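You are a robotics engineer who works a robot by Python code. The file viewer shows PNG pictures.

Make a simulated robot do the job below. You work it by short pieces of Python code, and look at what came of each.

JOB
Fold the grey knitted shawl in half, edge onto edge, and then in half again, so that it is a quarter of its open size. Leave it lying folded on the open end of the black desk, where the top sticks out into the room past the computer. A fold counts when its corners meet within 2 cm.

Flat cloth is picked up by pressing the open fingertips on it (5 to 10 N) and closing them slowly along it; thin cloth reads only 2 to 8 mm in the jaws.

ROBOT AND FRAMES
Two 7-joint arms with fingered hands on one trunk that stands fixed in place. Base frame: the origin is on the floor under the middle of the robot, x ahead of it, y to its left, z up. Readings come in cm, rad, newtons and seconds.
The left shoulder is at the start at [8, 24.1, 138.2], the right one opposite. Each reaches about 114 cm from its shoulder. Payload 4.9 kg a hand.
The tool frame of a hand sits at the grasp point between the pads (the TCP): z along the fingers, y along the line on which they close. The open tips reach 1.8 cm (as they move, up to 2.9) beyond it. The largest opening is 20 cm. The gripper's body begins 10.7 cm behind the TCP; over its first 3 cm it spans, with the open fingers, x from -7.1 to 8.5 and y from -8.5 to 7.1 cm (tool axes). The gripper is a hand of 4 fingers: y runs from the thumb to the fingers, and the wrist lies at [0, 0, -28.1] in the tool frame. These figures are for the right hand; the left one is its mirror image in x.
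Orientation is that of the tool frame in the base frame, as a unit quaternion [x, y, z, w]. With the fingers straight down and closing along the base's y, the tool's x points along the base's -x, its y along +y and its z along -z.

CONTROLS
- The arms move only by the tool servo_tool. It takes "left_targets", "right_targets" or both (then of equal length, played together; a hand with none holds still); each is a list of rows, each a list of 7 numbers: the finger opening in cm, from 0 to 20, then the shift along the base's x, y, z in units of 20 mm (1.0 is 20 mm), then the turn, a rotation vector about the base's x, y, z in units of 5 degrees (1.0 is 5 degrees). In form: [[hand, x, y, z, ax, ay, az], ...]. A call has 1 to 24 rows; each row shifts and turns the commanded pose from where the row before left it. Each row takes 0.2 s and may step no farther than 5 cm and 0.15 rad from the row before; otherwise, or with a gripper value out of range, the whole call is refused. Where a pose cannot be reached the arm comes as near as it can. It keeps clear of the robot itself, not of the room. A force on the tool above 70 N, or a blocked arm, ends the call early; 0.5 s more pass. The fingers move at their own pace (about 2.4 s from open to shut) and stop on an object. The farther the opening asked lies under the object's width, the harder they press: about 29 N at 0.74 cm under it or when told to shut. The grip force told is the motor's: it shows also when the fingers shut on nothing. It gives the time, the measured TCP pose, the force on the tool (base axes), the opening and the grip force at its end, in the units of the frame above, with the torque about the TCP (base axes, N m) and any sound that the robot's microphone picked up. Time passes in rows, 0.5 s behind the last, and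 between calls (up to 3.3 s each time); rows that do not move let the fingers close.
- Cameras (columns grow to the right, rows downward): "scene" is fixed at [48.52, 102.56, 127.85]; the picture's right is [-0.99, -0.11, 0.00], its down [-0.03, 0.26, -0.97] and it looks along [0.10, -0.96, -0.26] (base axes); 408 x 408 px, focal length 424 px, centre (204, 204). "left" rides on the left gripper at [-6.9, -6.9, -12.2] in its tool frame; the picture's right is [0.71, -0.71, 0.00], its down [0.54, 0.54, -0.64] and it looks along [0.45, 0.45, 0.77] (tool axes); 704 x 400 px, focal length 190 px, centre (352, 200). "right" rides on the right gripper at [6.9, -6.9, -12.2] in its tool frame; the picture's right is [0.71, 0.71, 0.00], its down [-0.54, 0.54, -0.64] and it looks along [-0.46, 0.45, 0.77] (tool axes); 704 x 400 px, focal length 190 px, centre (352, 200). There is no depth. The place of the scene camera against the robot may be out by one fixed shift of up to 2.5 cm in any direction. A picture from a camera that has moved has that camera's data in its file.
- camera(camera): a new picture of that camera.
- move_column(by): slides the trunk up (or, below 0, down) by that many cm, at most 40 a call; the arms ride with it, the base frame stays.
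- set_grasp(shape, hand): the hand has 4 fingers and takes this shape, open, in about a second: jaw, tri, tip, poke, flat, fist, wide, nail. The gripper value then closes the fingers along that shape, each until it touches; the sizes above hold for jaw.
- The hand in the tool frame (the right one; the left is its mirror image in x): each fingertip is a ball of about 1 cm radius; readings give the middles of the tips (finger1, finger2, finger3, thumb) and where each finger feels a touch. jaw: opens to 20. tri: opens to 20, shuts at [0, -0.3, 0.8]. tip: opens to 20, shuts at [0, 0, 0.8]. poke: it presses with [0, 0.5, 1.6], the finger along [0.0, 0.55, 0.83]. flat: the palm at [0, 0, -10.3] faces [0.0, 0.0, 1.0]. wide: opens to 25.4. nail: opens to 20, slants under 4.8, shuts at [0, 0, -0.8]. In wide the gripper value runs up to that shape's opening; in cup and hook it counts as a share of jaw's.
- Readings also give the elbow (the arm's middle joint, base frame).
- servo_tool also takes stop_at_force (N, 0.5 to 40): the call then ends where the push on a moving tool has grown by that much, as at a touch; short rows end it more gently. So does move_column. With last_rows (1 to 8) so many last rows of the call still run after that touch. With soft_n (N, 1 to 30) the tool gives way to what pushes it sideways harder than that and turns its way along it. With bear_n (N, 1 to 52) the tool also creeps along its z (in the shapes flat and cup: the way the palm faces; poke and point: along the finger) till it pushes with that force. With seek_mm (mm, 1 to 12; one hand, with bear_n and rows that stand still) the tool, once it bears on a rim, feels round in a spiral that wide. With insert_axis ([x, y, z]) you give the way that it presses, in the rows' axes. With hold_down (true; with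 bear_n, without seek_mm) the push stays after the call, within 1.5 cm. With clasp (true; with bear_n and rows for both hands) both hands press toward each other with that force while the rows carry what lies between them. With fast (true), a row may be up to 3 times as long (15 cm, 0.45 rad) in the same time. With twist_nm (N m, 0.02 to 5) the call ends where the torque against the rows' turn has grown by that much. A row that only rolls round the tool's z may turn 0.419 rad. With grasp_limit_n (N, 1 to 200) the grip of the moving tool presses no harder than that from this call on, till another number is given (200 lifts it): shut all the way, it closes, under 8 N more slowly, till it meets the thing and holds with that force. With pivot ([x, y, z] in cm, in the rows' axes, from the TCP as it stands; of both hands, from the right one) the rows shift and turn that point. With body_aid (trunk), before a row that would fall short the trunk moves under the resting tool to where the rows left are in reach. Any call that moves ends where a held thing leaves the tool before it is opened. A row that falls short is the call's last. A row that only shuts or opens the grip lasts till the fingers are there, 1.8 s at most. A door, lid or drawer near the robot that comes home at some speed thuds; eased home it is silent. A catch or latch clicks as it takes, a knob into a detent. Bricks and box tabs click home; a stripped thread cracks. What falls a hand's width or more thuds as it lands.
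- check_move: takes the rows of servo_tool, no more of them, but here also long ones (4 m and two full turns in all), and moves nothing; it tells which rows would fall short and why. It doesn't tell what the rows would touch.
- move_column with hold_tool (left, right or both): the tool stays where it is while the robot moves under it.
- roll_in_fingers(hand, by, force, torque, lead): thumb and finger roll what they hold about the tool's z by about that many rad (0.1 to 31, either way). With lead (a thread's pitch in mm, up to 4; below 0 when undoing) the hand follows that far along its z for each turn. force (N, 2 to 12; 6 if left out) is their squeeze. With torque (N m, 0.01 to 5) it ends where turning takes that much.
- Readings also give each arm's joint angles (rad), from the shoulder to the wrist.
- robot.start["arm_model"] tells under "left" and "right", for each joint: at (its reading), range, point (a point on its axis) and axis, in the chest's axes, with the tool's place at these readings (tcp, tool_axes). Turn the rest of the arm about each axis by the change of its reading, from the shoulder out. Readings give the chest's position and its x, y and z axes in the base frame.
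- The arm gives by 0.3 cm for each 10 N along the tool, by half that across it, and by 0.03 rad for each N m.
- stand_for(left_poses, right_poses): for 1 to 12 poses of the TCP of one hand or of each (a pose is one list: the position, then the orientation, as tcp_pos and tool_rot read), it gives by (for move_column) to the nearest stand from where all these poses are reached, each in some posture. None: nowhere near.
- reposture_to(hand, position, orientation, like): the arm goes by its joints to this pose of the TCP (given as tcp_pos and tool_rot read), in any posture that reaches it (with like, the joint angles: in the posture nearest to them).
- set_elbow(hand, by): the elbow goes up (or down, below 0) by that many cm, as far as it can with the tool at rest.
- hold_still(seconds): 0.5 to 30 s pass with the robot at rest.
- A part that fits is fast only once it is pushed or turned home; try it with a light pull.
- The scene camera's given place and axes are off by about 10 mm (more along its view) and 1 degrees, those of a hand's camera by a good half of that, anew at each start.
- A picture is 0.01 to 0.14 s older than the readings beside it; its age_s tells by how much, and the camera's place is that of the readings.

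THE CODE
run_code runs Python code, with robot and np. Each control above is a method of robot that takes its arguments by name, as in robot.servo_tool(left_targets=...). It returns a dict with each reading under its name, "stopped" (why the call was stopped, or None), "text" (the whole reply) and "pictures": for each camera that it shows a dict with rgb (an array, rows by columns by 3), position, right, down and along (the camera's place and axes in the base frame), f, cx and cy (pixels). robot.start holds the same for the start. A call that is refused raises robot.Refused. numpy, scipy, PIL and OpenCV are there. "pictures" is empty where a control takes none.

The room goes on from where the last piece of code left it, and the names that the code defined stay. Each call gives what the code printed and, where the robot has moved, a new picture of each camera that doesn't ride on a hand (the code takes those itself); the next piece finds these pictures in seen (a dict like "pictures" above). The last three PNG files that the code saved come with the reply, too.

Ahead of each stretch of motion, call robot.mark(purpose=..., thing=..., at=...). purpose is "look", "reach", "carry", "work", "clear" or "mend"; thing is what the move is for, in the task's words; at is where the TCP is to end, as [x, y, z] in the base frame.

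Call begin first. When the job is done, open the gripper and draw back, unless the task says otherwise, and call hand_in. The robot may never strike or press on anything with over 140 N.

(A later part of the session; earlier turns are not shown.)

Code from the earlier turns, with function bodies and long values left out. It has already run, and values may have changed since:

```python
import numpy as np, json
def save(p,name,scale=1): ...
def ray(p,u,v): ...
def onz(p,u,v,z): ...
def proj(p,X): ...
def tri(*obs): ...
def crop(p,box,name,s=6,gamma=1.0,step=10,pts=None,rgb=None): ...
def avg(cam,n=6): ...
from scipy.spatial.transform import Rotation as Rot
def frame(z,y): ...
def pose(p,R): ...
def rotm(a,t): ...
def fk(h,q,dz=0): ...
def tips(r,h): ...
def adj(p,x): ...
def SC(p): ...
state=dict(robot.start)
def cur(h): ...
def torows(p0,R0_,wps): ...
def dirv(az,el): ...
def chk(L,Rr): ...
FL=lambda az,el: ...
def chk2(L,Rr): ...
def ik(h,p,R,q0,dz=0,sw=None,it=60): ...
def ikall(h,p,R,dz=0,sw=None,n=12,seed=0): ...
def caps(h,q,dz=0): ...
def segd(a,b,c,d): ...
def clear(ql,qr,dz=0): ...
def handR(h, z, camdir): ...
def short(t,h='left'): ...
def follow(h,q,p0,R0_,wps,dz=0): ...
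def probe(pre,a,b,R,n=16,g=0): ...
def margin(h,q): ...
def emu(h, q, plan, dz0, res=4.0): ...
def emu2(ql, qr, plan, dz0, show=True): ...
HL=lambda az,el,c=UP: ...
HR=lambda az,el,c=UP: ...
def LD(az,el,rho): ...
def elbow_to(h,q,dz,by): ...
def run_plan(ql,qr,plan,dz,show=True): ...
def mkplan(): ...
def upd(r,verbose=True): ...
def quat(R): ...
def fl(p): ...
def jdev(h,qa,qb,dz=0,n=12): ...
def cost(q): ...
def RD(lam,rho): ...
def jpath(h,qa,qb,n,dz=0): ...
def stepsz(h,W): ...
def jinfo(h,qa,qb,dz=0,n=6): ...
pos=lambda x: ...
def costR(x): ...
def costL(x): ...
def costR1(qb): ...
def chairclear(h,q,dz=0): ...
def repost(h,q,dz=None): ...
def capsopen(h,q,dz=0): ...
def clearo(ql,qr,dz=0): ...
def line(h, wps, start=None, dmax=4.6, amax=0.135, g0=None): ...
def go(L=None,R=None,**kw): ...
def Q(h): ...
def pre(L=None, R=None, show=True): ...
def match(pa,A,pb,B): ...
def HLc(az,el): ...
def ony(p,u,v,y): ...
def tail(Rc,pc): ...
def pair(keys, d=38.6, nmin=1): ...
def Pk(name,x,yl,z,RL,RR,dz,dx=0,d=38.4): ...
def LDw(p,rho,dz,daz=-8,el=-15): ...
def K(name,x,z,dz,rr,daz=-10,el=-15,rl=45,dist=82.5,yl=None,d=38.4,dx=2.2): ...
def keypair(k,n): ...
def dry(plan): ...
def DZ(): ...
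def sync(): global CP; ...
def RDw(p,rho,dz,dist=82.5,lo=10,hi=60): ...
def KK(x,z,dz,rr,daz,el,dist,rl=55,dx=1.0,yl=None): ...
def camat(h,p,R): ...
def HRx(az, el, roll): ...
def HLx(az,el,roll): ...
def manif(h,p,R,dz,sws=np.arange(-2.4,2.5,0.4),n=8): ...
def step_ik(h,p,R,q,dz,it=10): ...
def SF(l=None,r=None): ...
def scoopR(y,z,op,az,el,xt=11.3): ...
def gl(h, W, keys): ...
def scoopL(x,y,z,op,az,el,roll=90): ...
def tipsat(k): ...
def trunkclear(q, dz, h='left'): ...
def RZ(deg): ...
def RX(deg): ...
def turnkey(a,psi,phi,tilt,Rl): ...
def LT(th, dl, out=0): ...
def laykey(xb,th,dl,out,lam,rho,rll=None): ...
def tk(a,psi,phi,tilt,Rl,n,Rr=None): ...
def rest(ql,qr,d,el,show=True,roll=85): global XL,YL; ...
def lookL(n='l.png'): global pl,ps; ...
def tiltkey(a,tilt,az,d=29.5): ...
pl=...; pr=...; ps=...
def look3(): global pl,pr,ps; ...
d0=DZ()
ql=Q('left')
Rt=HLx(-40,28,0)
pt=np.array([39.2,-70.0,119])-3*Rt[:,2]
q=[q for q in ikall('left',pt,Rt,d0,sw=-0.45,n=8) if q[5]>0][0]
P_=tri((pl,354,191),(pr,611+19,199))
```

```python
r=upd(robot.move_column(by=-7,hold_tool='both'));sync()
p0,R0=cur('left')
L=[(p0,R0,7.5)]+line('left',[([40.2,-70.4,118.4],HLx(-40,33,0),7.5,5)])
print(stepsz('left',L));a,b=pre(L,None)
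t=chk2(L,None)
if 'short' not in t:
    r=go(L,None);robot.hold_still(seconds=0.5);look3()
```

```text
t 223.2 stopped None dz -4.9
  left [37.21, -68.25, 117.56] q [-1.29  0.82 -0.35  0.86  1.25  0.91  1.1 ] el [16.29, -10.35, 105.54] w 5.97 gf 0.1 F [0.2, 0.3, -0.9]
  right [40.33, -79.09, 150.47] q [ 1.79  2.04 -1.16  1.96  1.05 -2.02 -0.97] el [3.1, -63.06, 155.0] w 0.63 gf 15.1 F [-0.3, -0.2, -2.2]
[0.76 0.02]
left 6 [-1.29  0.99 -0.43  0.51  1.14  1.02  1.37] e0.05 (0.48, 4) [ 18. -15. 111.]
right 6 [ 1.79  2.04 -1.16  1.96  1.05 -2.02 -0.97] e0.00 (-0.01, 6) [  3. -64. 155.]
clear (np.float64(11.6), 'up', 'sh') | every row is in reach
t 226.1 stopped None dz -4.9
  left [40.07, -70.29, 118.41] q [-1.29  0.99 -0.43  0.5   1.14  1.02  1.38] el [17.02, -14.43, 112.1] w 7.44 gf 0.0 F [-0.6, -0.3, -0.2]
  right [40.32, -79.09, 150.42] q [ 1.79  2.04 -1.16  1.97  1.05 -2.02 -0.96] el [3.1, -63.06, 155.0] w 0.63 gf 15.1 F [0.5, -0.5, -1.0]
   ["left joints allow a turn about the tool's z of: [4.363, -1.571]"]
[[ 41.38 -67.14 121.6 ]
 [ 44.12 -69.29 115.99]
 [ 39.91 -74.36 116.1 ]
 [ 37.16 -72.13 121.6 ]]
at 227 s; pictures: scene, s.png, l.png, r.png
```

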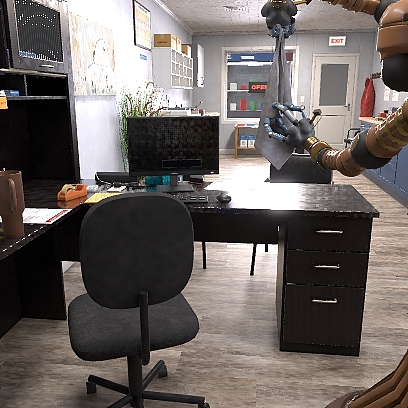

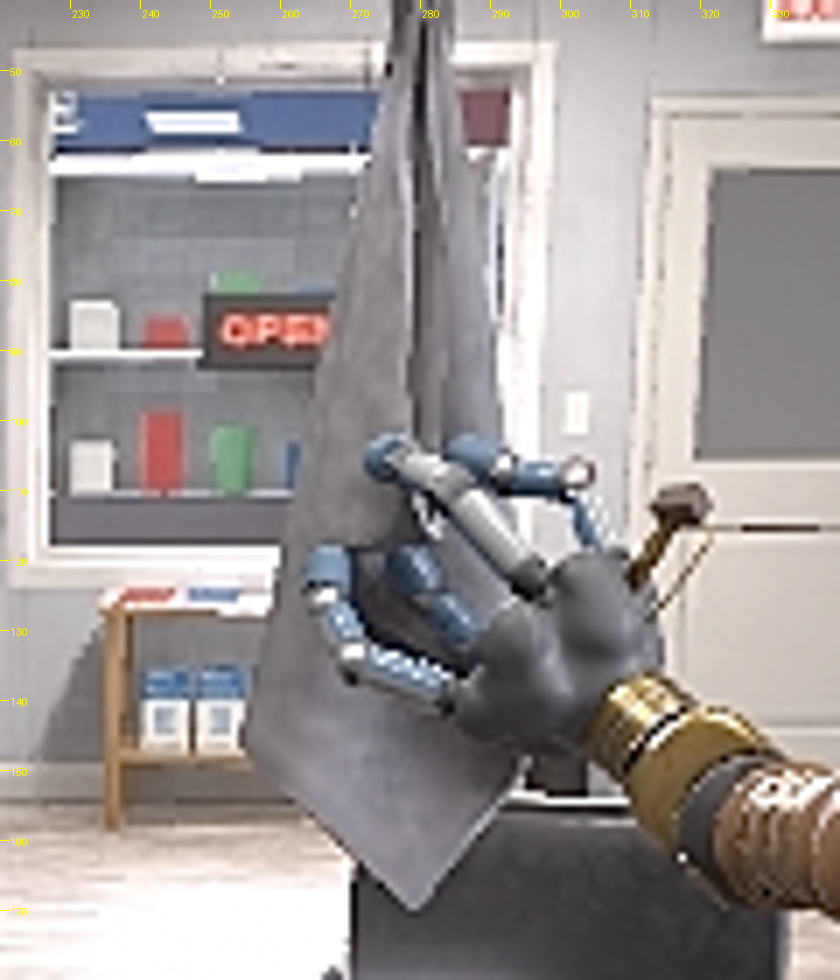

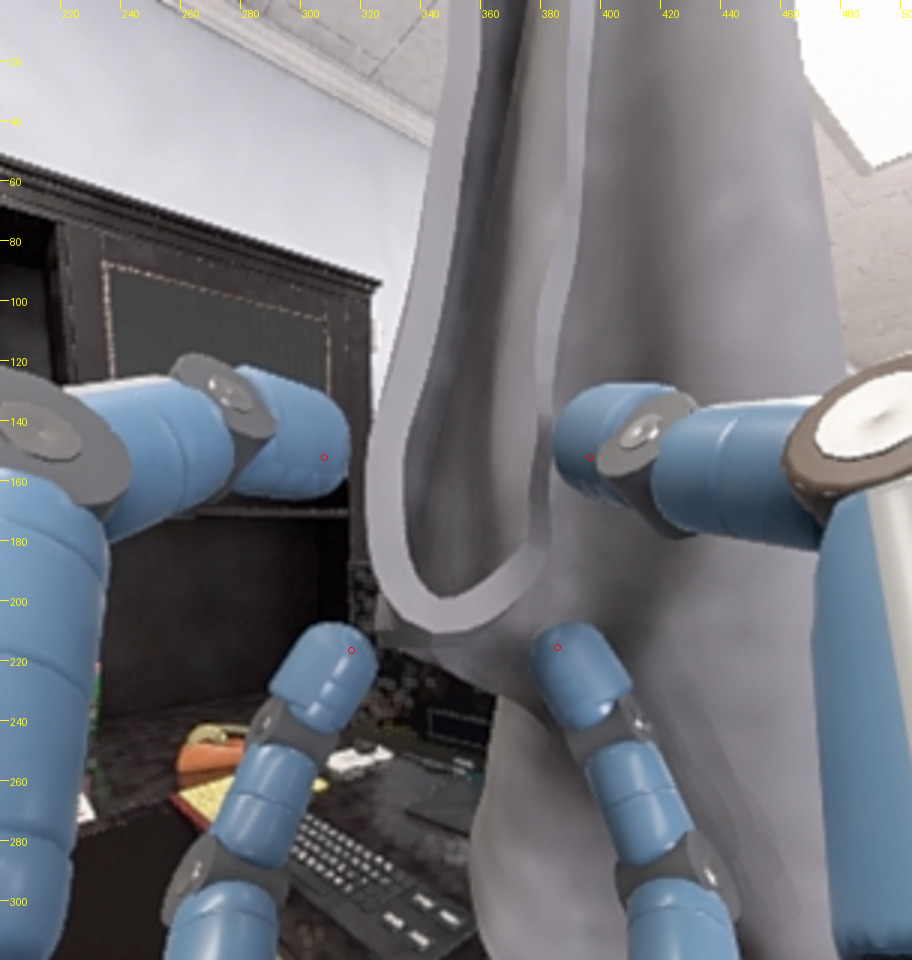

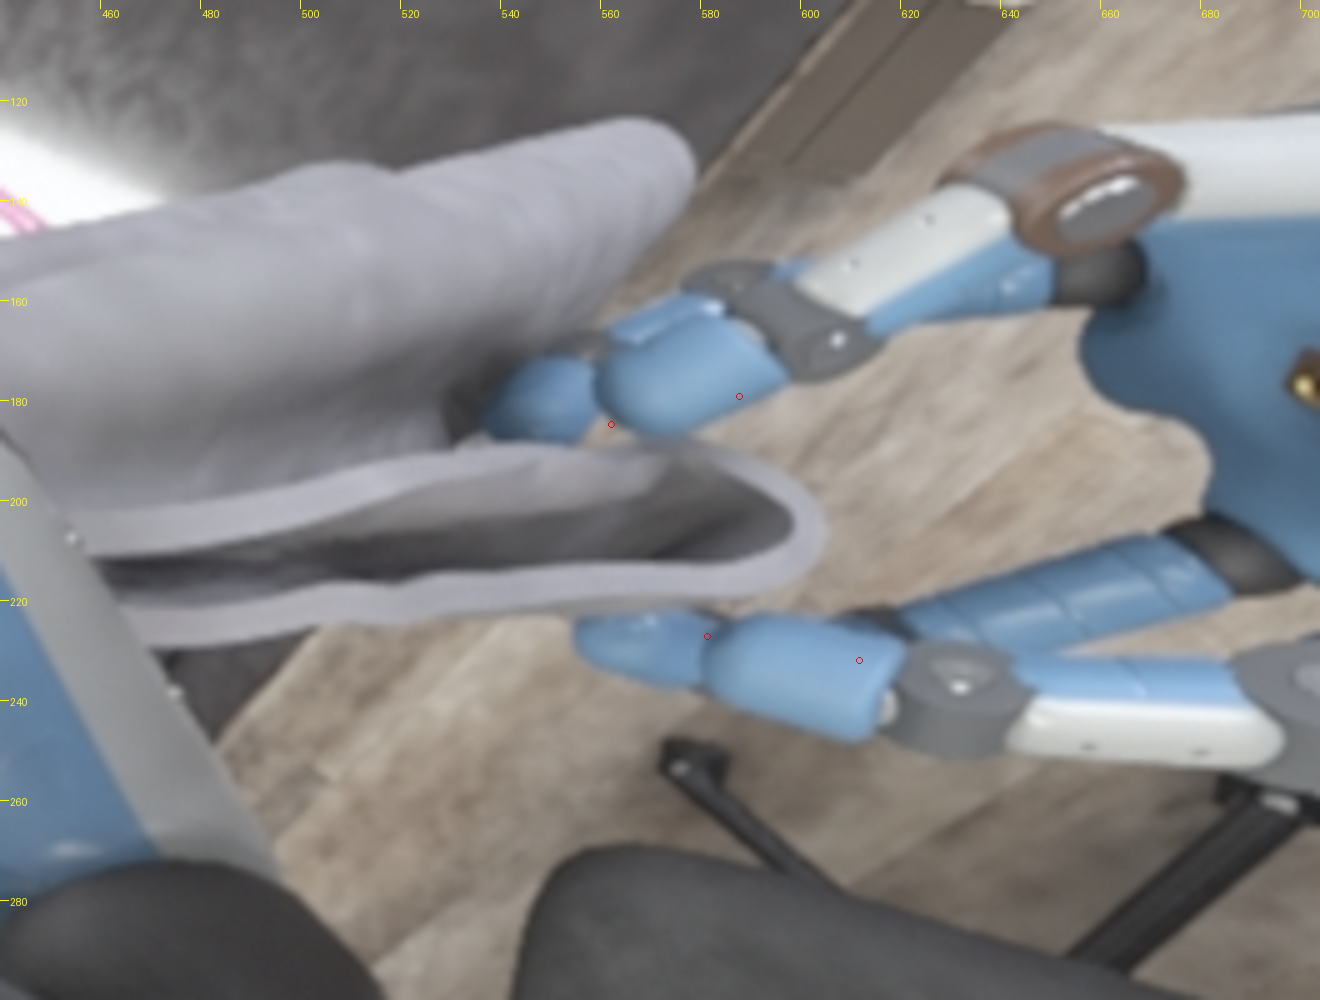

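```python
Pa=tri((pl,349,209),(pr,604+18,207));Pb=tri((pl,349,209),(ps,281.3,116.3));print(Pa,Pb)
p0,R0=cur('left');c=p0+0.85*R0[:,2];e=np.array([0.12,-0.30,0.946]);inw=np.array([0.85,-0.45,-0.25]);inw-=e*(inw@e);inw/=np.linalg.norm(inw)
for P_ in (Pa[0],Pb[0]):print('along edge',(c-P_)@e,'inward',(c-P_)@inw,'side',(c-P_)@np.cross(e,inw))
```

```text
(array([ 39. , -68.6, 117.6]), [0.4, 0.4]) (array([ 39. , -69.1, 117.5]), [0.01, 0.01])
along edge 2.040459567865528 inward 2.0363484385868635 side -0.7305798660384359
along edge 1.9850595678655232 inward 1.7847989787752059 side -0.2906717387912718
at 227 s; pictures: none, as the robot has not moved
```

```python
p1=np.array([40.5,-70.9,118.7]);R1=HLx(-41,32,0)
L=line('left',[(p1,R1,7.5,2)])+[(p1,R1,0)]*11
t=chk2(L,None);print(t)
if 'short' not in t:
    r=go(L,None);r=upd(robot.hold_still(seconds=0.7));look3()
    crop(pl,(280,100,430,250),'l.png',s=7,gamma=0.8,step=10)
```

```text
every row is in reach
t 230.5 stopped None dz -4.9
  left [40.58, -70.93, 118.84] q [-1.29  1.   -0.43  0.5   1.14  1.    1.39] el [17.59, -14.3, 112.46] w 0.01 gf 5.5 F [0.1, 1.0, -0.1]
  right [40.25, -79.16, 150.31] q [ 1.79  2.04 -1.16  1.97  1.05 -2.02 -0.96] el [3.1, -63.06, 155.0] w 0.63 gf 14.7 F [0.0, 0.5, -2.3]
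   ["left joints allow a turn about the tool's z of: [4.363, -1.571]"]
t 231.2 stopped None dz -4.9
  left [40.58, -70.93, 118.85] q [-1.29  1.   -0.43  0.5   1.14  1.    1.39] el [17.59, -14.3, 112.46] w 0.01 gf 15.1 F [0.2, -0.1, 0.6]
  right [40.25, -79.16, 150.3] q [ 1.79  2.04 -1.16  1.97  1.05 -2.02 -0.96] el [3.1, -63.06, 155.0] w 0.63 gf 15.3 F [0.9, 0.2, -2.4]
[[ 41.74 -70.25 119.89]
 [ 42.38 -70.71 118.79]
 [ 40.97 -72.35 119.19]
 [ 40.34 -71.68 119.97]]
at 231 s; pictures: scene, s.png, r.png, l.png
```

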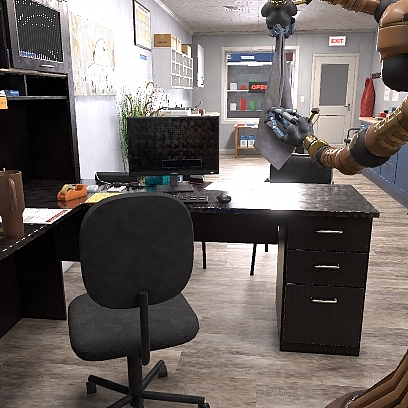

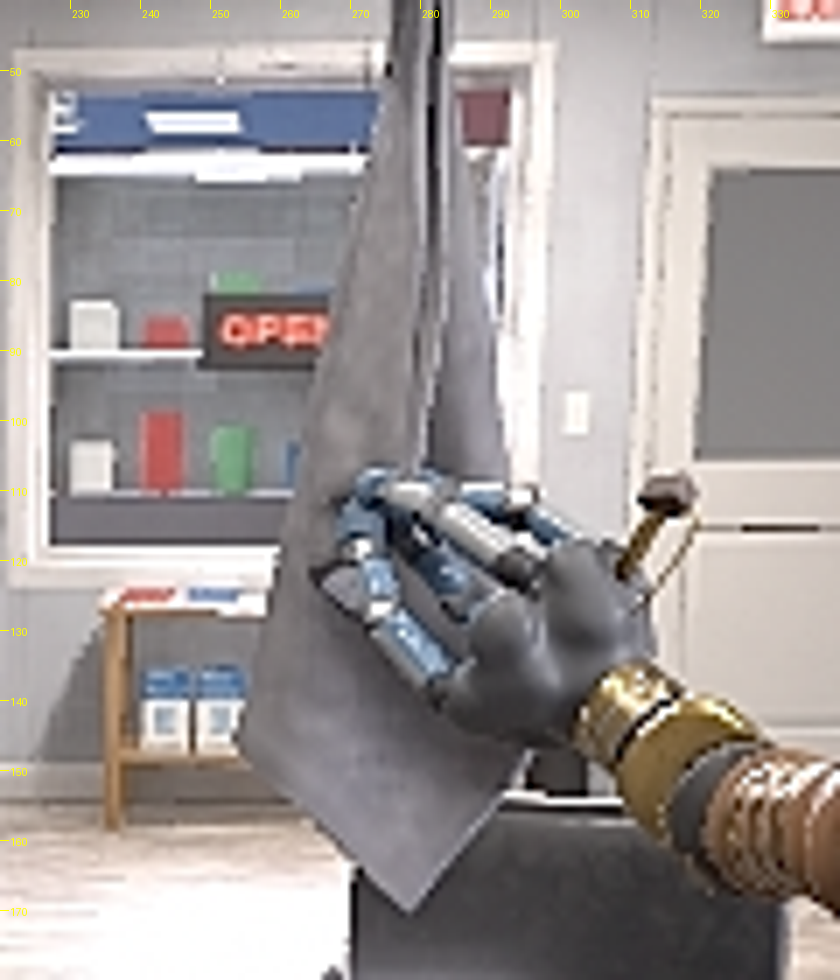

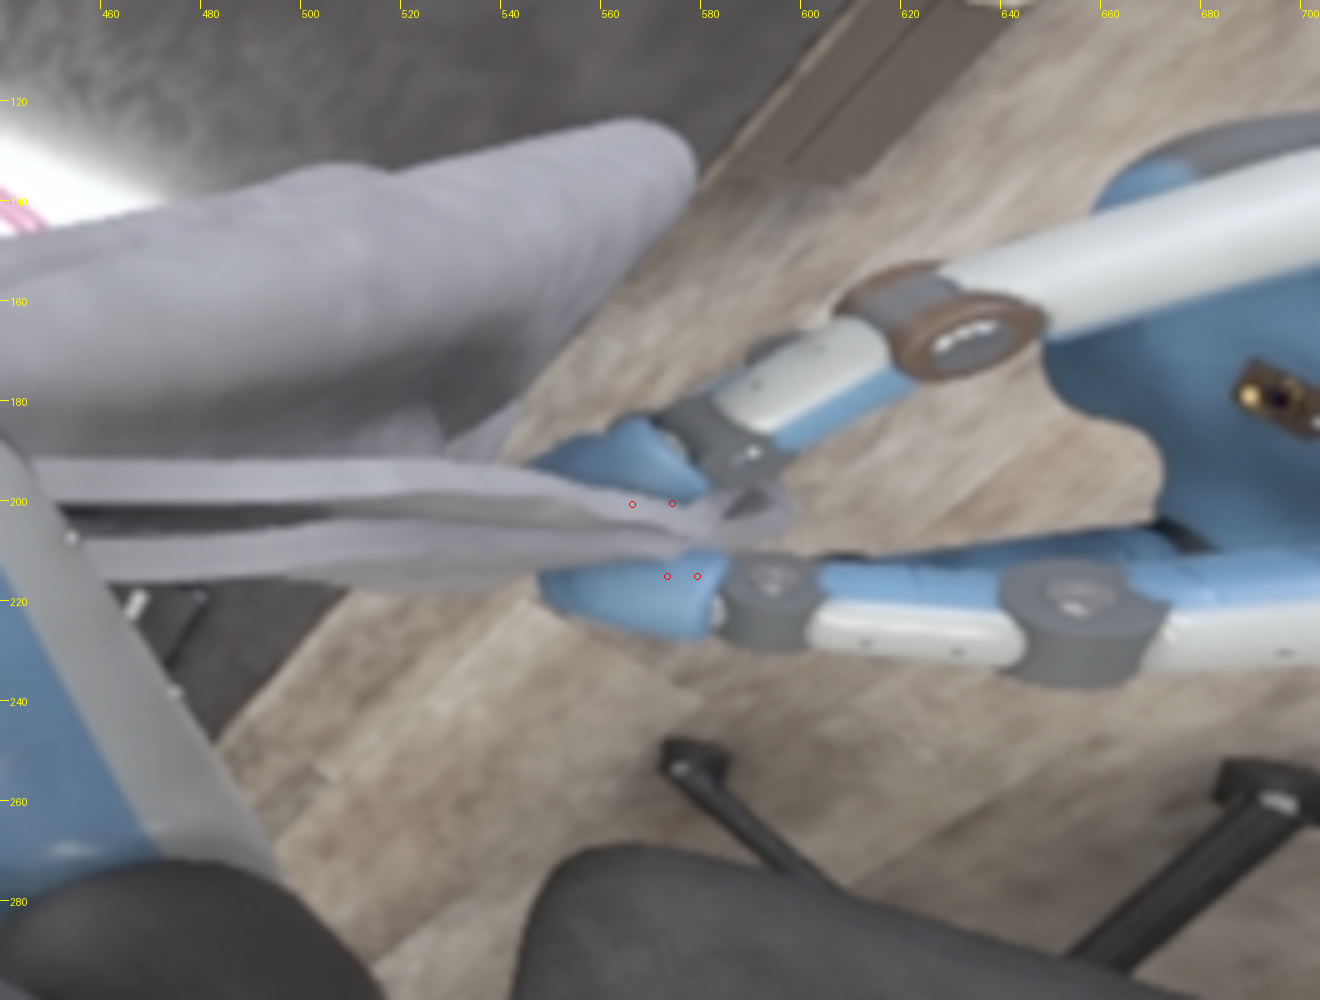

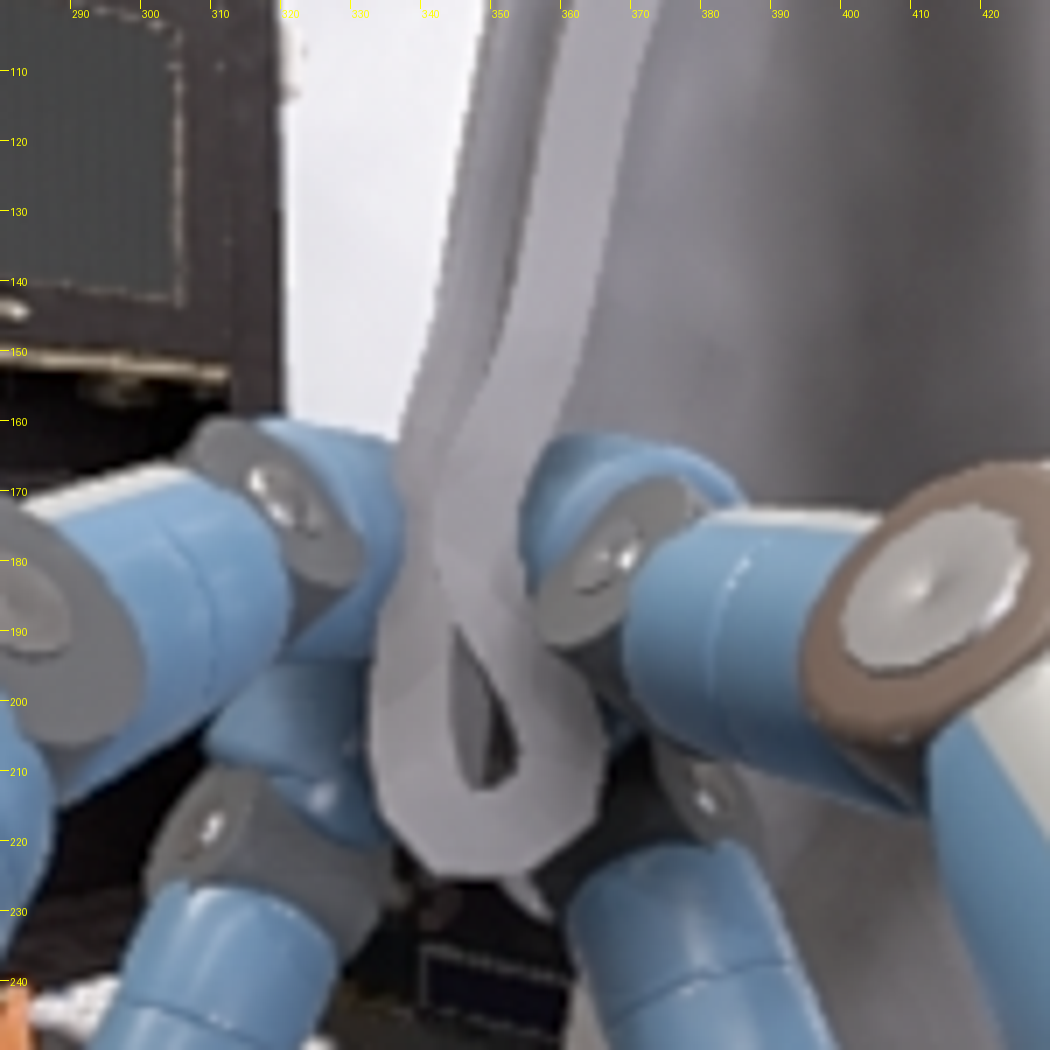

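```python
sync();d0=DZ();ql=Q('left');qr=Q('right');a0,Ra0=cur('left');b0,Rb0=cur('right');print(d0,np.linalg.norm(b0-a0))
def retkeys(xe,ye=-83.8,el=-30,az=-90):
    return [(a0+[-0.3,-0.3,0],dirv(-91,73),HLx(-44,30,0),RD(61,-12),2),([35,-75.5,119.5],dirv(-88,48),HLx(-66,6,0),RD(50,-11),8),([xe+3,ye+1.5,120],dirv(-90,15),HLx(az+6,el+8,0),RD(31,-6),8),([xe,ye,120],dirv(-91,6),HLx(az,el,0),RD(25,-4),4)]
for xe,az in ((26,-88),(22,-94)):
    L,R=pair(retkeys(xe,az=az),d=31.9);print(stepsz('left',L),stepsz('right',R),R[-1][0])
    a,b=pre(L,R)
    plan=[('elbow',6,8),('m',[10,-84,118.5],HLx(-103,-31,0),tiltkey([10,-84,118.5],6,-92,32.1),RD(27,-12),d0)]
    run_plan(a,b,plan,d0)
    run_plan(a,b,plan[1:],d0)
```

```text
-4.860000000000014 32.510679783726474
[1.25 0.07] [3.35 0.04] [  25.45 -115.52  123.33]
left 22 [-1.65  1.51  1.32  0.6   2.42  0.77 -1.49] e2.58 (0.03, 5) [  9. -21. 131.]
right 22 [ 1.7   1.67 -1.29  0.78  1.13 -1.52 -1.76] e0.05 (0.03, 1) [  6. -69. 138.]
clear (np.float64(-10.3), 'fo', 'sh') | left hand would fall short: row 21 (row 21: the arm would meet the other arm; short by 0.9 cm and 0.035 rad; another posture of the arm reaches the last pose; with body_aid the robot looks for a place from which the rows are in reach)
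elbow [-1.6  1.7  2.   0.6  1.9  0.6 -1.7] [  9. -21. 137.] [ 1.7  1.9 -1.9  0.8  1.8 -1.3 -1.7] [  7. -67. 147.]
m       L [-1.8  1.7  2.1  0.6  2.   0.7 -1.9] e0.1 (0.11, 1) [  4. -21. 138.] | R [ 1.8  2.1 -2.3  1.   2.  -1.  -1.8] e0.0 (0.03, 1) [  1. -64. 152.] -12.1 ('fo', 'sh')
m       L [-1.8  1.5  1.3  0.6  2.5  0.9 -1.7] e0.1 (0.08, 1) [  3. -21. 131.] | R [ 1.8  1.4 -0.8  1.   0.6 -1.7 -2. ] e0.0 (0.03, 1) [ -1. -69. 129.] -10.9 ('fo', 'sh')
[1.73 0.08] [3.57 0.04] [  21.45 -115.52  123.33]
left 22 [-1.68  1.52  1.34  0.63  2.49  0.82 -1.61] e3.22 (0.03, 5) [  7. -21. 131.]
right 22 [ 1.77  1.65 -1.25  0.85  1.1  -1.54 -1.78] e0.05 (0.03, 1) [  3. -69. 137.]
clear (np.float64(-11.1), 'fo', 'sh') | left hand would fall short: row 21 (row 21: the arm would meet the other arm; short by 0.8 cm and 0.052 rad; another posture of the arm reaches the last pose; with body_aid the robot looks for a place from which the rows are in reach)
elbow [-1.7  1.7  2.   0.6  2.   0.7 -1.8] [  8. -21. 137.] [ 1.8  1.7 -1.3  0.8  1.2 -1.5 -1.8] [  3. -69. 139.]
m       L [-1.8  1.7  2.   0.6  2.   0.7 -1.9] e0.0 (0.1, 1) [  3. -21. 137.] | R [ 1.8  1.4 -0.8  1.   0.6 -1.7 -2. ] e0.0 (0.03, 1) [ -1. -69. 129.] -12.2 ('fo', 'sh')
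m       L [-1.8  1.5  1.3  0.6  2.5  0.9 -1.7] e0.0 (0.08, 1) [  3. -21. 131.] | R [ 1.8  1.4 -0.8  1.   0.6 -1.7 -2. ] e0.0 (0.03, 1) [ -1. -69. 129.] -10.8 ('fo', 'sh')
at 231 s; pictures: scene
```

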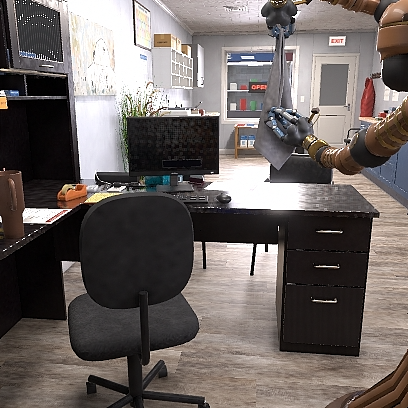

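```python
def retkeys(xe,ye=-83.8,el=-30,az=-94,m=(-88,10)):
    return [(a0+[-0.3,-0.2,0],dirv(-91,74),HLx(-47,31,0),RD(61,-12),2),([36,-74.5,119.5],dirv(-88,53),HLx(m[0],m[1],0),RD(53,-11),8),([xe+3,ye+2,120],dirv(-90,17),HLx(az-2,el+11,0),RD(33,-6),9),([xe,ye,120],dirv(-91,6),HLx(az,el,0),RD(25,-4),4)]
for xe,az,m in ((26,-92,(-88,10)),(26,-94,(-92,6)),(24,-96,(-94,12))):
    L,R=pair(retkeys(xe,az=az,m=m),d=31.9);print(stepsz('left',L),stepsz('right',R),R[-1][0])
    a,b=pre(L,R)
    A=emu('left',ql,[(w[0],w[1],d0,1) for w in L],d0);print(np.array([x[-1][0][[2,4,5,6]] for x in A[::2]]).T)
    plan=[('elbow',0,8),('m',[10,-84,118.5],HLx(-103,-31,0),tiltkey([10,-84,118.5],6,-92,32.1),RD(27,-12),d0)]
    run_plan(a,b,plan,d0)
```

```text
[1.24 0.1 ] [3.25 0.04] [  25.45 -115.52  123.33]
left 23 [-1.37  1.32  0.07  0.56  0.24 -0.87  2.01] e0.04 (0.5, 1) [ 17. -20. 126.]
right 23 [ 1.7   1.66 -1.27  0.78  1.11 -1.53 -1.76] e0.05 (0.03, 1) [  6. -69. 138.]
clear (np.float64(-0.9), 'up', 'sh') | every row is in reach
[[-0.43 -0.44 -0.41 -0.28  0.1   0.11  0.13  0.14  0.13  0.11  0.09  0.07]
 [ 1.15  1.18  1.28  1.46  1.11  0.95  0.73  0.58  0.48  0.41  0.32  0.24]
 [ 0.91  0.69  0.41  0.11 -0.28 -0.45 -0.56 -0.66 -0.74 -0.82 -0.85 -0.87]
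 [ 1.35  1.31  1.23  1.03  1.23  1.41  1.59  1.71  1.79  1.84  1.93  2.01]]
elbow [-1.4  1.3  0.1  0.6  0.2 -0.9  2. ] [ 17. -20. 126.] [ 1.7  1.9 -1.9  0.8  1.7 -1.3 -1.7] [  7. -68. 146.]
m       L [-1.5  1.3  0.   0.6  0.3 -0.9  2. ] e0.1 (0.37, 1) [ 12. -20. 123.] | R [ 1.8  2.1 -2.3  1.   2.  -1.  -1.8] e0.0 (0.03, 1) [  1. -64. 152.] -3.4 ('fo', 'sh')
[1.24 0.11] [3.25 0.04] [  25.45 -115.52  123.33]
left 23 [-1.19  1.79 -2.48  0.52  2.83 -0.34  1.96] e0.03 (0.03, 5) [ 22. -19. 139.]
right 23 [ 1.7   1.66 -1.27  0.78  1.11 -1.53 -1.76] e0.05 (0.03, 1) [  6. -69. 138.]
clear (np.float64(2.0), 'up', 'sh') | every row is in reach
[[-0.43 -0.43 -0.38 -0.54 -1.02 -1.29 -1.53 -1.78 -2.01 -2.17 -2.36 -2.48]
 [ 1.15  1.19  1.32  2.03  2.57  2.79  2.83  2.83  2.83  2.83  2.83  2.83]
 [ 0.91  0.67  0.34  0.15  0.13  0.1   0.14  0.13  0.06 -0.06 -0.18 -0.34]
 [ 1.35  1.29  1.16  0.64  0.56  0.66  0.9   1.21  1.47  1.65  1.84  1.96]]
elbow [-1.2  1.8 -2.5  0.5  2.8 -0.3  2. ] [ 22. -19. 139.] [ 1.7  1.9 -1.9  0.8  1.7 -1.3 -1.7] [  7. -68. 146.]
m       L [-1.3  1.8 -2.5  0.6  2.8 -0.3  2. ] e0.1 (0.03, 5) [ 18. -20. 141.] | R [ 1.8  2.1 -2.3  1.   2.  -1.  -1.8] e0.0 (0.03, 1) [  1. -64. 152.] -3.4 ('fo', 'sh')
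[1.45 0.11] [3.35 0.04] [  23.45 -115.52  123.33]
left 23 [-1.14  1.43 -0.95  0.55  1.08 -0.71  2.22] e0.03 (0.51, 4) [ 24. -19. 129.]
right 23 [ 1.73  1.65 -1.24  0.82  1.09 -1.54 -1.77] e0.05 (0.03, 1) [  5. -69. 138.]
clear (np.float64(3.7), 'up', 'sh') | every row is in reach
[[-0.43 -0.45 -0.47 -0.56 -1.03 -1.29 -1.01 -0.92 -0.92 -0.93 -0.95 -0.95]
 [ 1.15  1.17  1.22  1.24  1.25  1.25  1.16  1.02  1.01  1.06  1.05  1.08]
 [ 0.91  0.68  0.39  0.16  0.14  0.12 -0.16 -0.33 -0.45 -0.56 -0.64 -0.71]
 [ 1.35  1.33  1.33  1.44  1.88  2.18  2.07  2.17  2.21  2.21  2.24  2.22]]
elbow [-1.1  1.4 -0.9  0.5  1.1 -0.7  2.2] [ 24. -19. 129.] [ 1.7  1.9 -1.8  0.8  1.7 -1.3 -1.7] [  5. -68. 146.]
m       L [-1.2  1.4 -1.   0.6  1.  -0.7  2.3] e0.0 (0.56, 4) [ 20. -20. 127.] | R [ 1.8  2.1 -2.3  1.   2.  -1.  -1.8] e0.0 (0.03, 1) [  1. -64. 152.] -0.7 ('fo', 'sh')
at 231 s; pictures: scene
```

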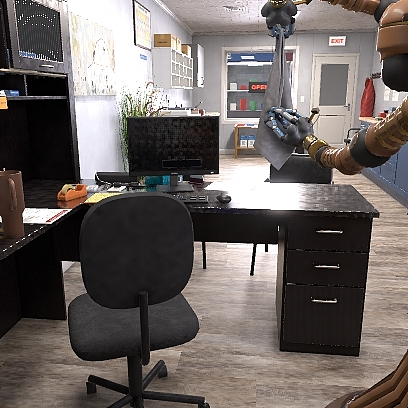

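```python
for m in ((-94,12),(-92,12),(-96,12),(-94,15),(-94,9),(-98,16),(-100,14),(-96,18)):
  out=[]
  for dq in (0,0.1,-0.1):
    L,R=pair(retkeys(24,az=-96,m=m),d=31.9)
    q0=elbow_to('left',ql,d0,0.01) if False else ik('left',a0,Ra0,ql,d0,ql[2]+dq)[0]
    A=emu('left',q0,[(w[0],w[1],d0,2) for w in L],d0);out.append((A[-1][-1][0][[2,4,5,6]].round(1).tolist(),round(max(x[1] for a in A for x in a),1)))
  print(m,out,stepsz('left',L))
```

```text
(-94, 12) [([-1.0, 1.1, -0.7, 2.2], 0.1), ([-1.0, 1.1, -0.7, 2.2], 0.1), ([-1.0, 1.1, -0.7, 2.2], 0.1)] [1.45 0.11]
(-92, 12) [([-0.8, 0.9, -0.8, 2.2], 0.1), ([-0.8, 1.0, -0.7, 2.2], 0.1), ([-0.8, 0.9, -0.8, 2.2], 0.1)] [1.45 0.11]
(-96, 12) [([-1.2, 1.3, -0.6, 2.3], 0.1), ([-1.2, 1.3, -0.6, 2.3], 0.0), ([-1.2, 1.3, -0.6, 2.3], 0.1)] [1.45 0.11]
(-94, 15) [([-1.1, 1.2, -0.7, 2.3], 0.1), ([-1.1, 1.2, -0.7, 2.3], 0.0), ([-1.1, 1.2, -0.7, 2.2], 0.1)] [1.45 0.11]
(-94, 9) [([-0.4, 0.6, -0.8, 2.1], 0.1), ([-0.5, 0.7, -0.8, 2.1], 0.1), ([-2.5, 2.8, -0.3, 1.9], 0.1)] [1.45 0.11]
(-98, 16) [([-1.6, 1.7, -0.5, 2.3], 0.1), ([-1.7, 1.7, -0.5, 2.3], 0.1), ([-1.5, 1.6, -0.6, 2.3], 0.1)] [1.45 0.12]
(-100, 14) [([-1.8, 1.8, -0.5, 2.3], 2.0), ([-1.8, 1.8, -0.5, 2.3], 2.0), ([-1.8, 1.8, -0.5, 2.3], 2.0)] [1.45 0.12]
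(-96, 18) [([-1.4, 1.5, -0.6, 2.3], 0.1), ([-1.5, 1.5, -0.6, 2.3], 0.1), ([-1.3, 1.4, -0.6, 2.3], 0.1)] [1.45 0.11]
at 231 s; pictures: none, as the robot has not moved
```

```python
ks=retkeys(24,az=-96,m=(-96,15));ks=ks[:2]+[(np.array(k[0])+[0,0,0.8],)+k[1:] for k in ks[2:]]
L,R=pair(ks,d=31.8);t=chk2(L,R);print(t,stepsz('left',L))
if 'short' not in t:
    robot.mark(purpose='carry',thing='half-folded grey shawl',at=[24,-83.8,120.8])
    r=go(L,R);r=upd(robot.hold_still(seconds=1.5));print(state['left_mean force'],state['right_mean force'])
    ps=SC(avg('scene',3));crop(ps,(250,50,400,220),'s.png',s=6,gamma=0.8)
    pl=avg('left',2);pr=avg('right',2)
    crop(pl,(0,0,704,400),'l.png',s=2,gamma=0.8,step=50)
    crop(pr,(0,0,704,400),'r.png',s=2,gamma=0.8,step=50)
```

```text
every row is in reach [1.46 0.11]
t 237.0 stopped None dz -4.5
  left [24.13, -83.91, 120.64] q [-1.1   1.54 -1.39  0.54  1.48 -0.59  2.26] el [24.94, -17.8, 133.06] w 0.01 gf 15.2 F [-0.9, -0.4, -0.2]
  right [23.53, -115.32, 124.4] q [ 1.75  1.67 -1.28  0.84  1.13 -1.53 -1.75] el [4.05, -68.52, 139.37] w 0.67 gf 14.7 F [1.1, 0.3, -0.3]
   ["left joints allow a turn about the tool's z of: [5.236, -0.698]", "right joints allow a turn about the tool's z of: [5.061, -1.222]"]
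t 238.5 stopped None dz -4.5
  left [24.0, -83.98, 120.75] q [-1.1   1.54 -1.39  0.54  1.48 -0.59  2.26] el [24.94, -17.8, 133.06] w 0.01 gf 15.0 F [0.7, -0.5, -1.0]
  right [23.51, -115.35, 124.38] q [ 1.75  1.67 -1.28  0.84  1.13 -1.53 -1.76] el [4.05, -68.52, 139.37] w 0.67 gf 15.5 F [0.2, -0.3, -0.6]
[-0.24, -0.33, -0.61] [-0.19, 0.51, -0.85]
at 239 s; pictures: scene, s.png, l.png, r.png
```

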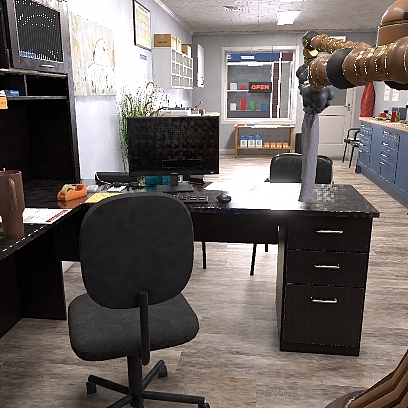

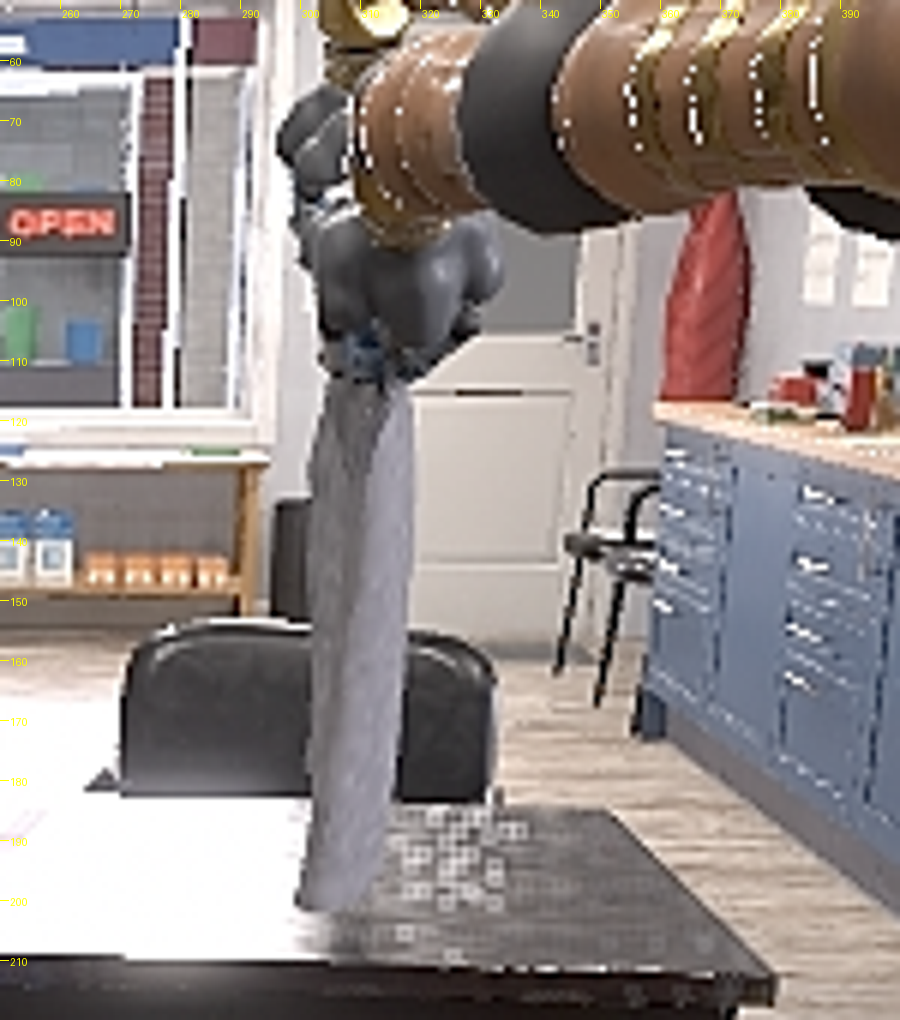

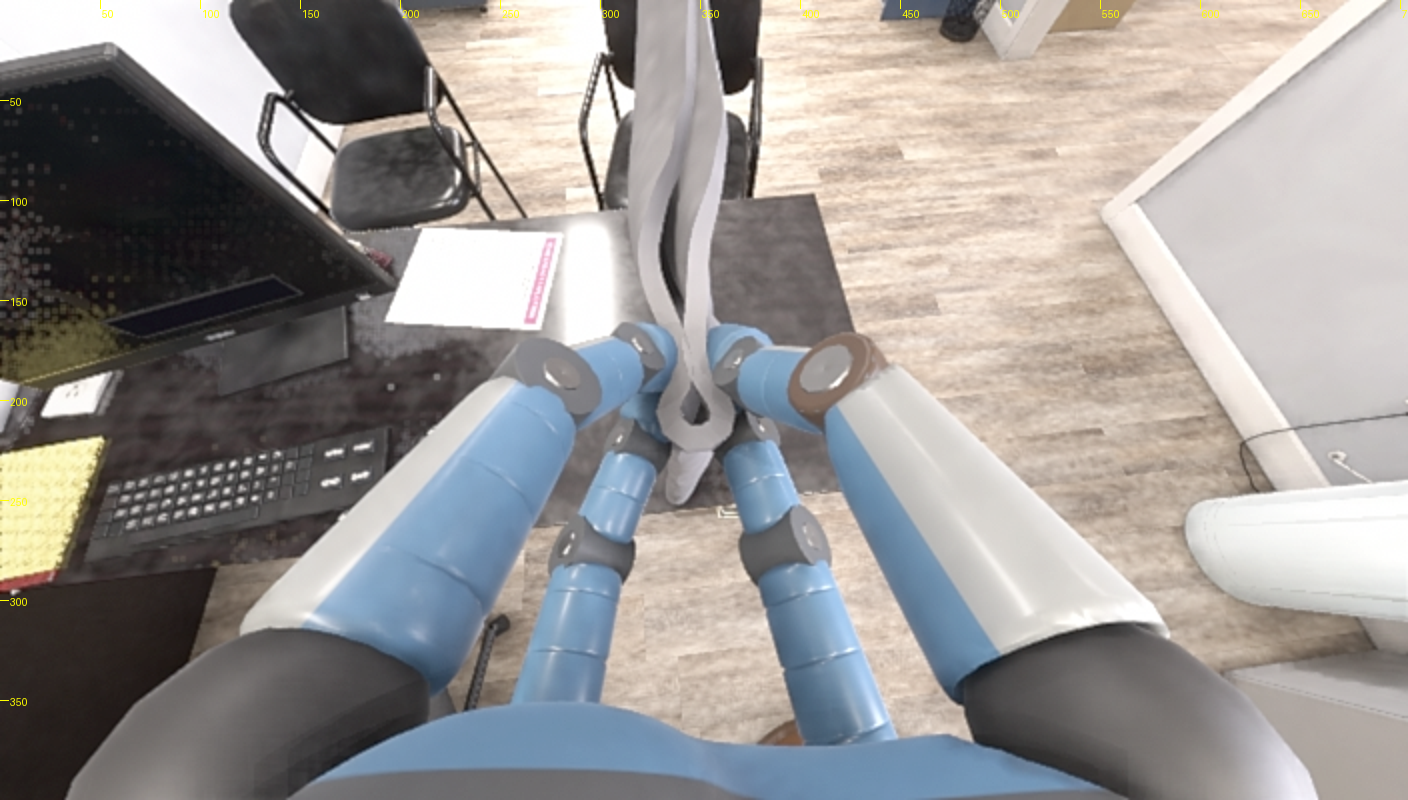

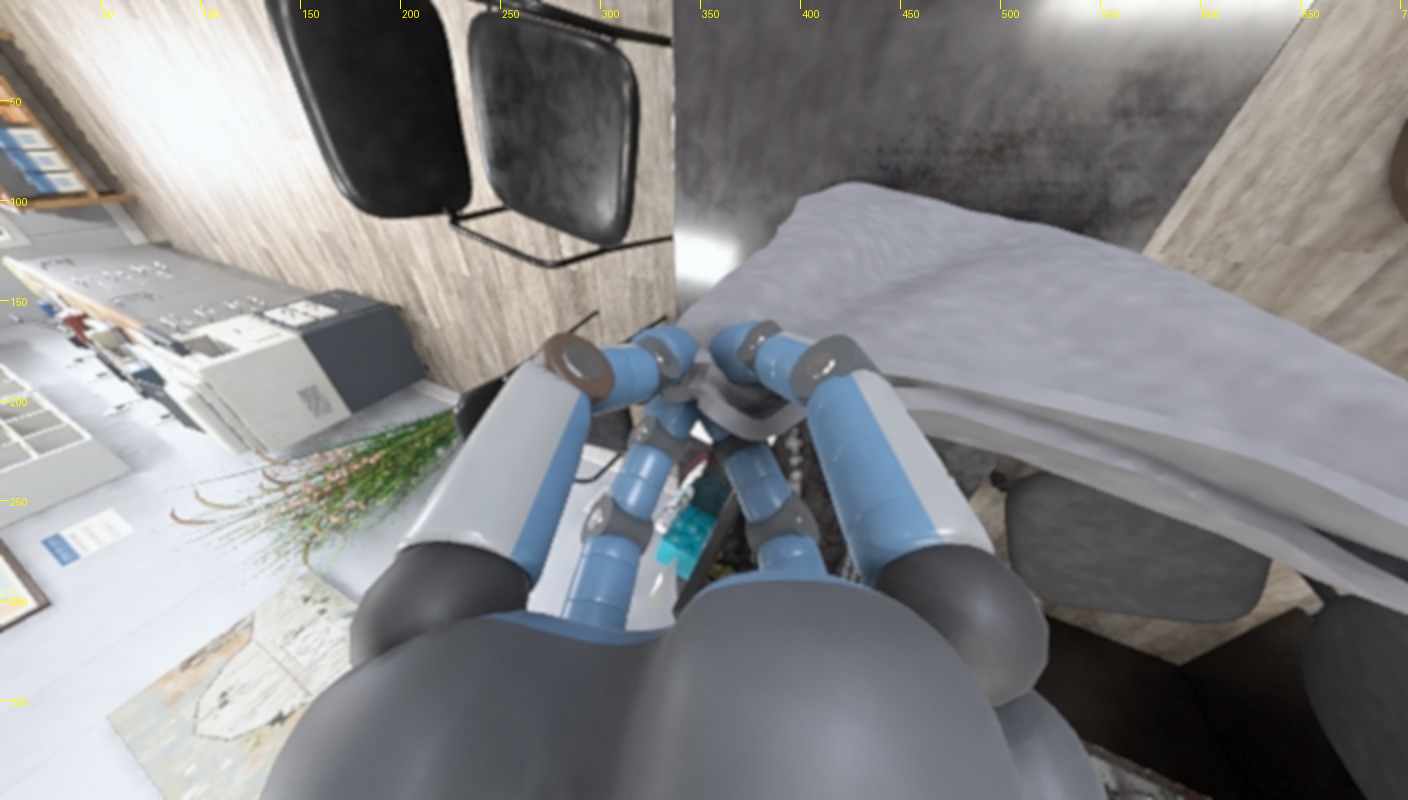

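```python
pl=avg('left',4);pr=avg('right',4)
crop(pr,(340,60,600,170),'r.png',s=5,gamma=0.9,step=10)
crop(pl,(310,200,390,280),'l.png',s=10,gamma=0.9,step=10)
crop(ps,(285,160,335,215),'s.png',s=16,gamma=0.9,step=5)
print('Q',tri((pl,338,251),(ps,303,201.5)))
print('desk edge L',[onz(pl,u,v,75.6).round(1) for u,v in((270,262),(360,252),(420,246))])
print('desk edge R',[onz(pr,u,v,75.6).round(1) for u,v in((572,126),(600,80),(650,5))])
print('paper',[onz(pl,u,v,75.6).round(1) for u,v in((270,164),(282,116),(211,114),(193,161))])
```

```text
Q (array([ 27.7, -83.5,  79.6]), [0.3, 0.3])
desk edge L [array([ 48.7, -83. ,  75.6]), array([ 21.6, -82.9,  75.6]), array([  3.2, -82.6,  75.6])]
desk edge R [array([ 24.6, -84.4,  75.6]), array([ 16. , -85. ,  75.6]), array([  5.6, -85.1,  75.6])]
paper [array([  49.8, -116.7,   75.6]), array([  45.8, -138.2,   75.6]), array([  74. , -142.4,   75.6]), array([  77.4, -121.1,   75.6])]
at 243 s; pictures: r.png, l.png, s.png
```

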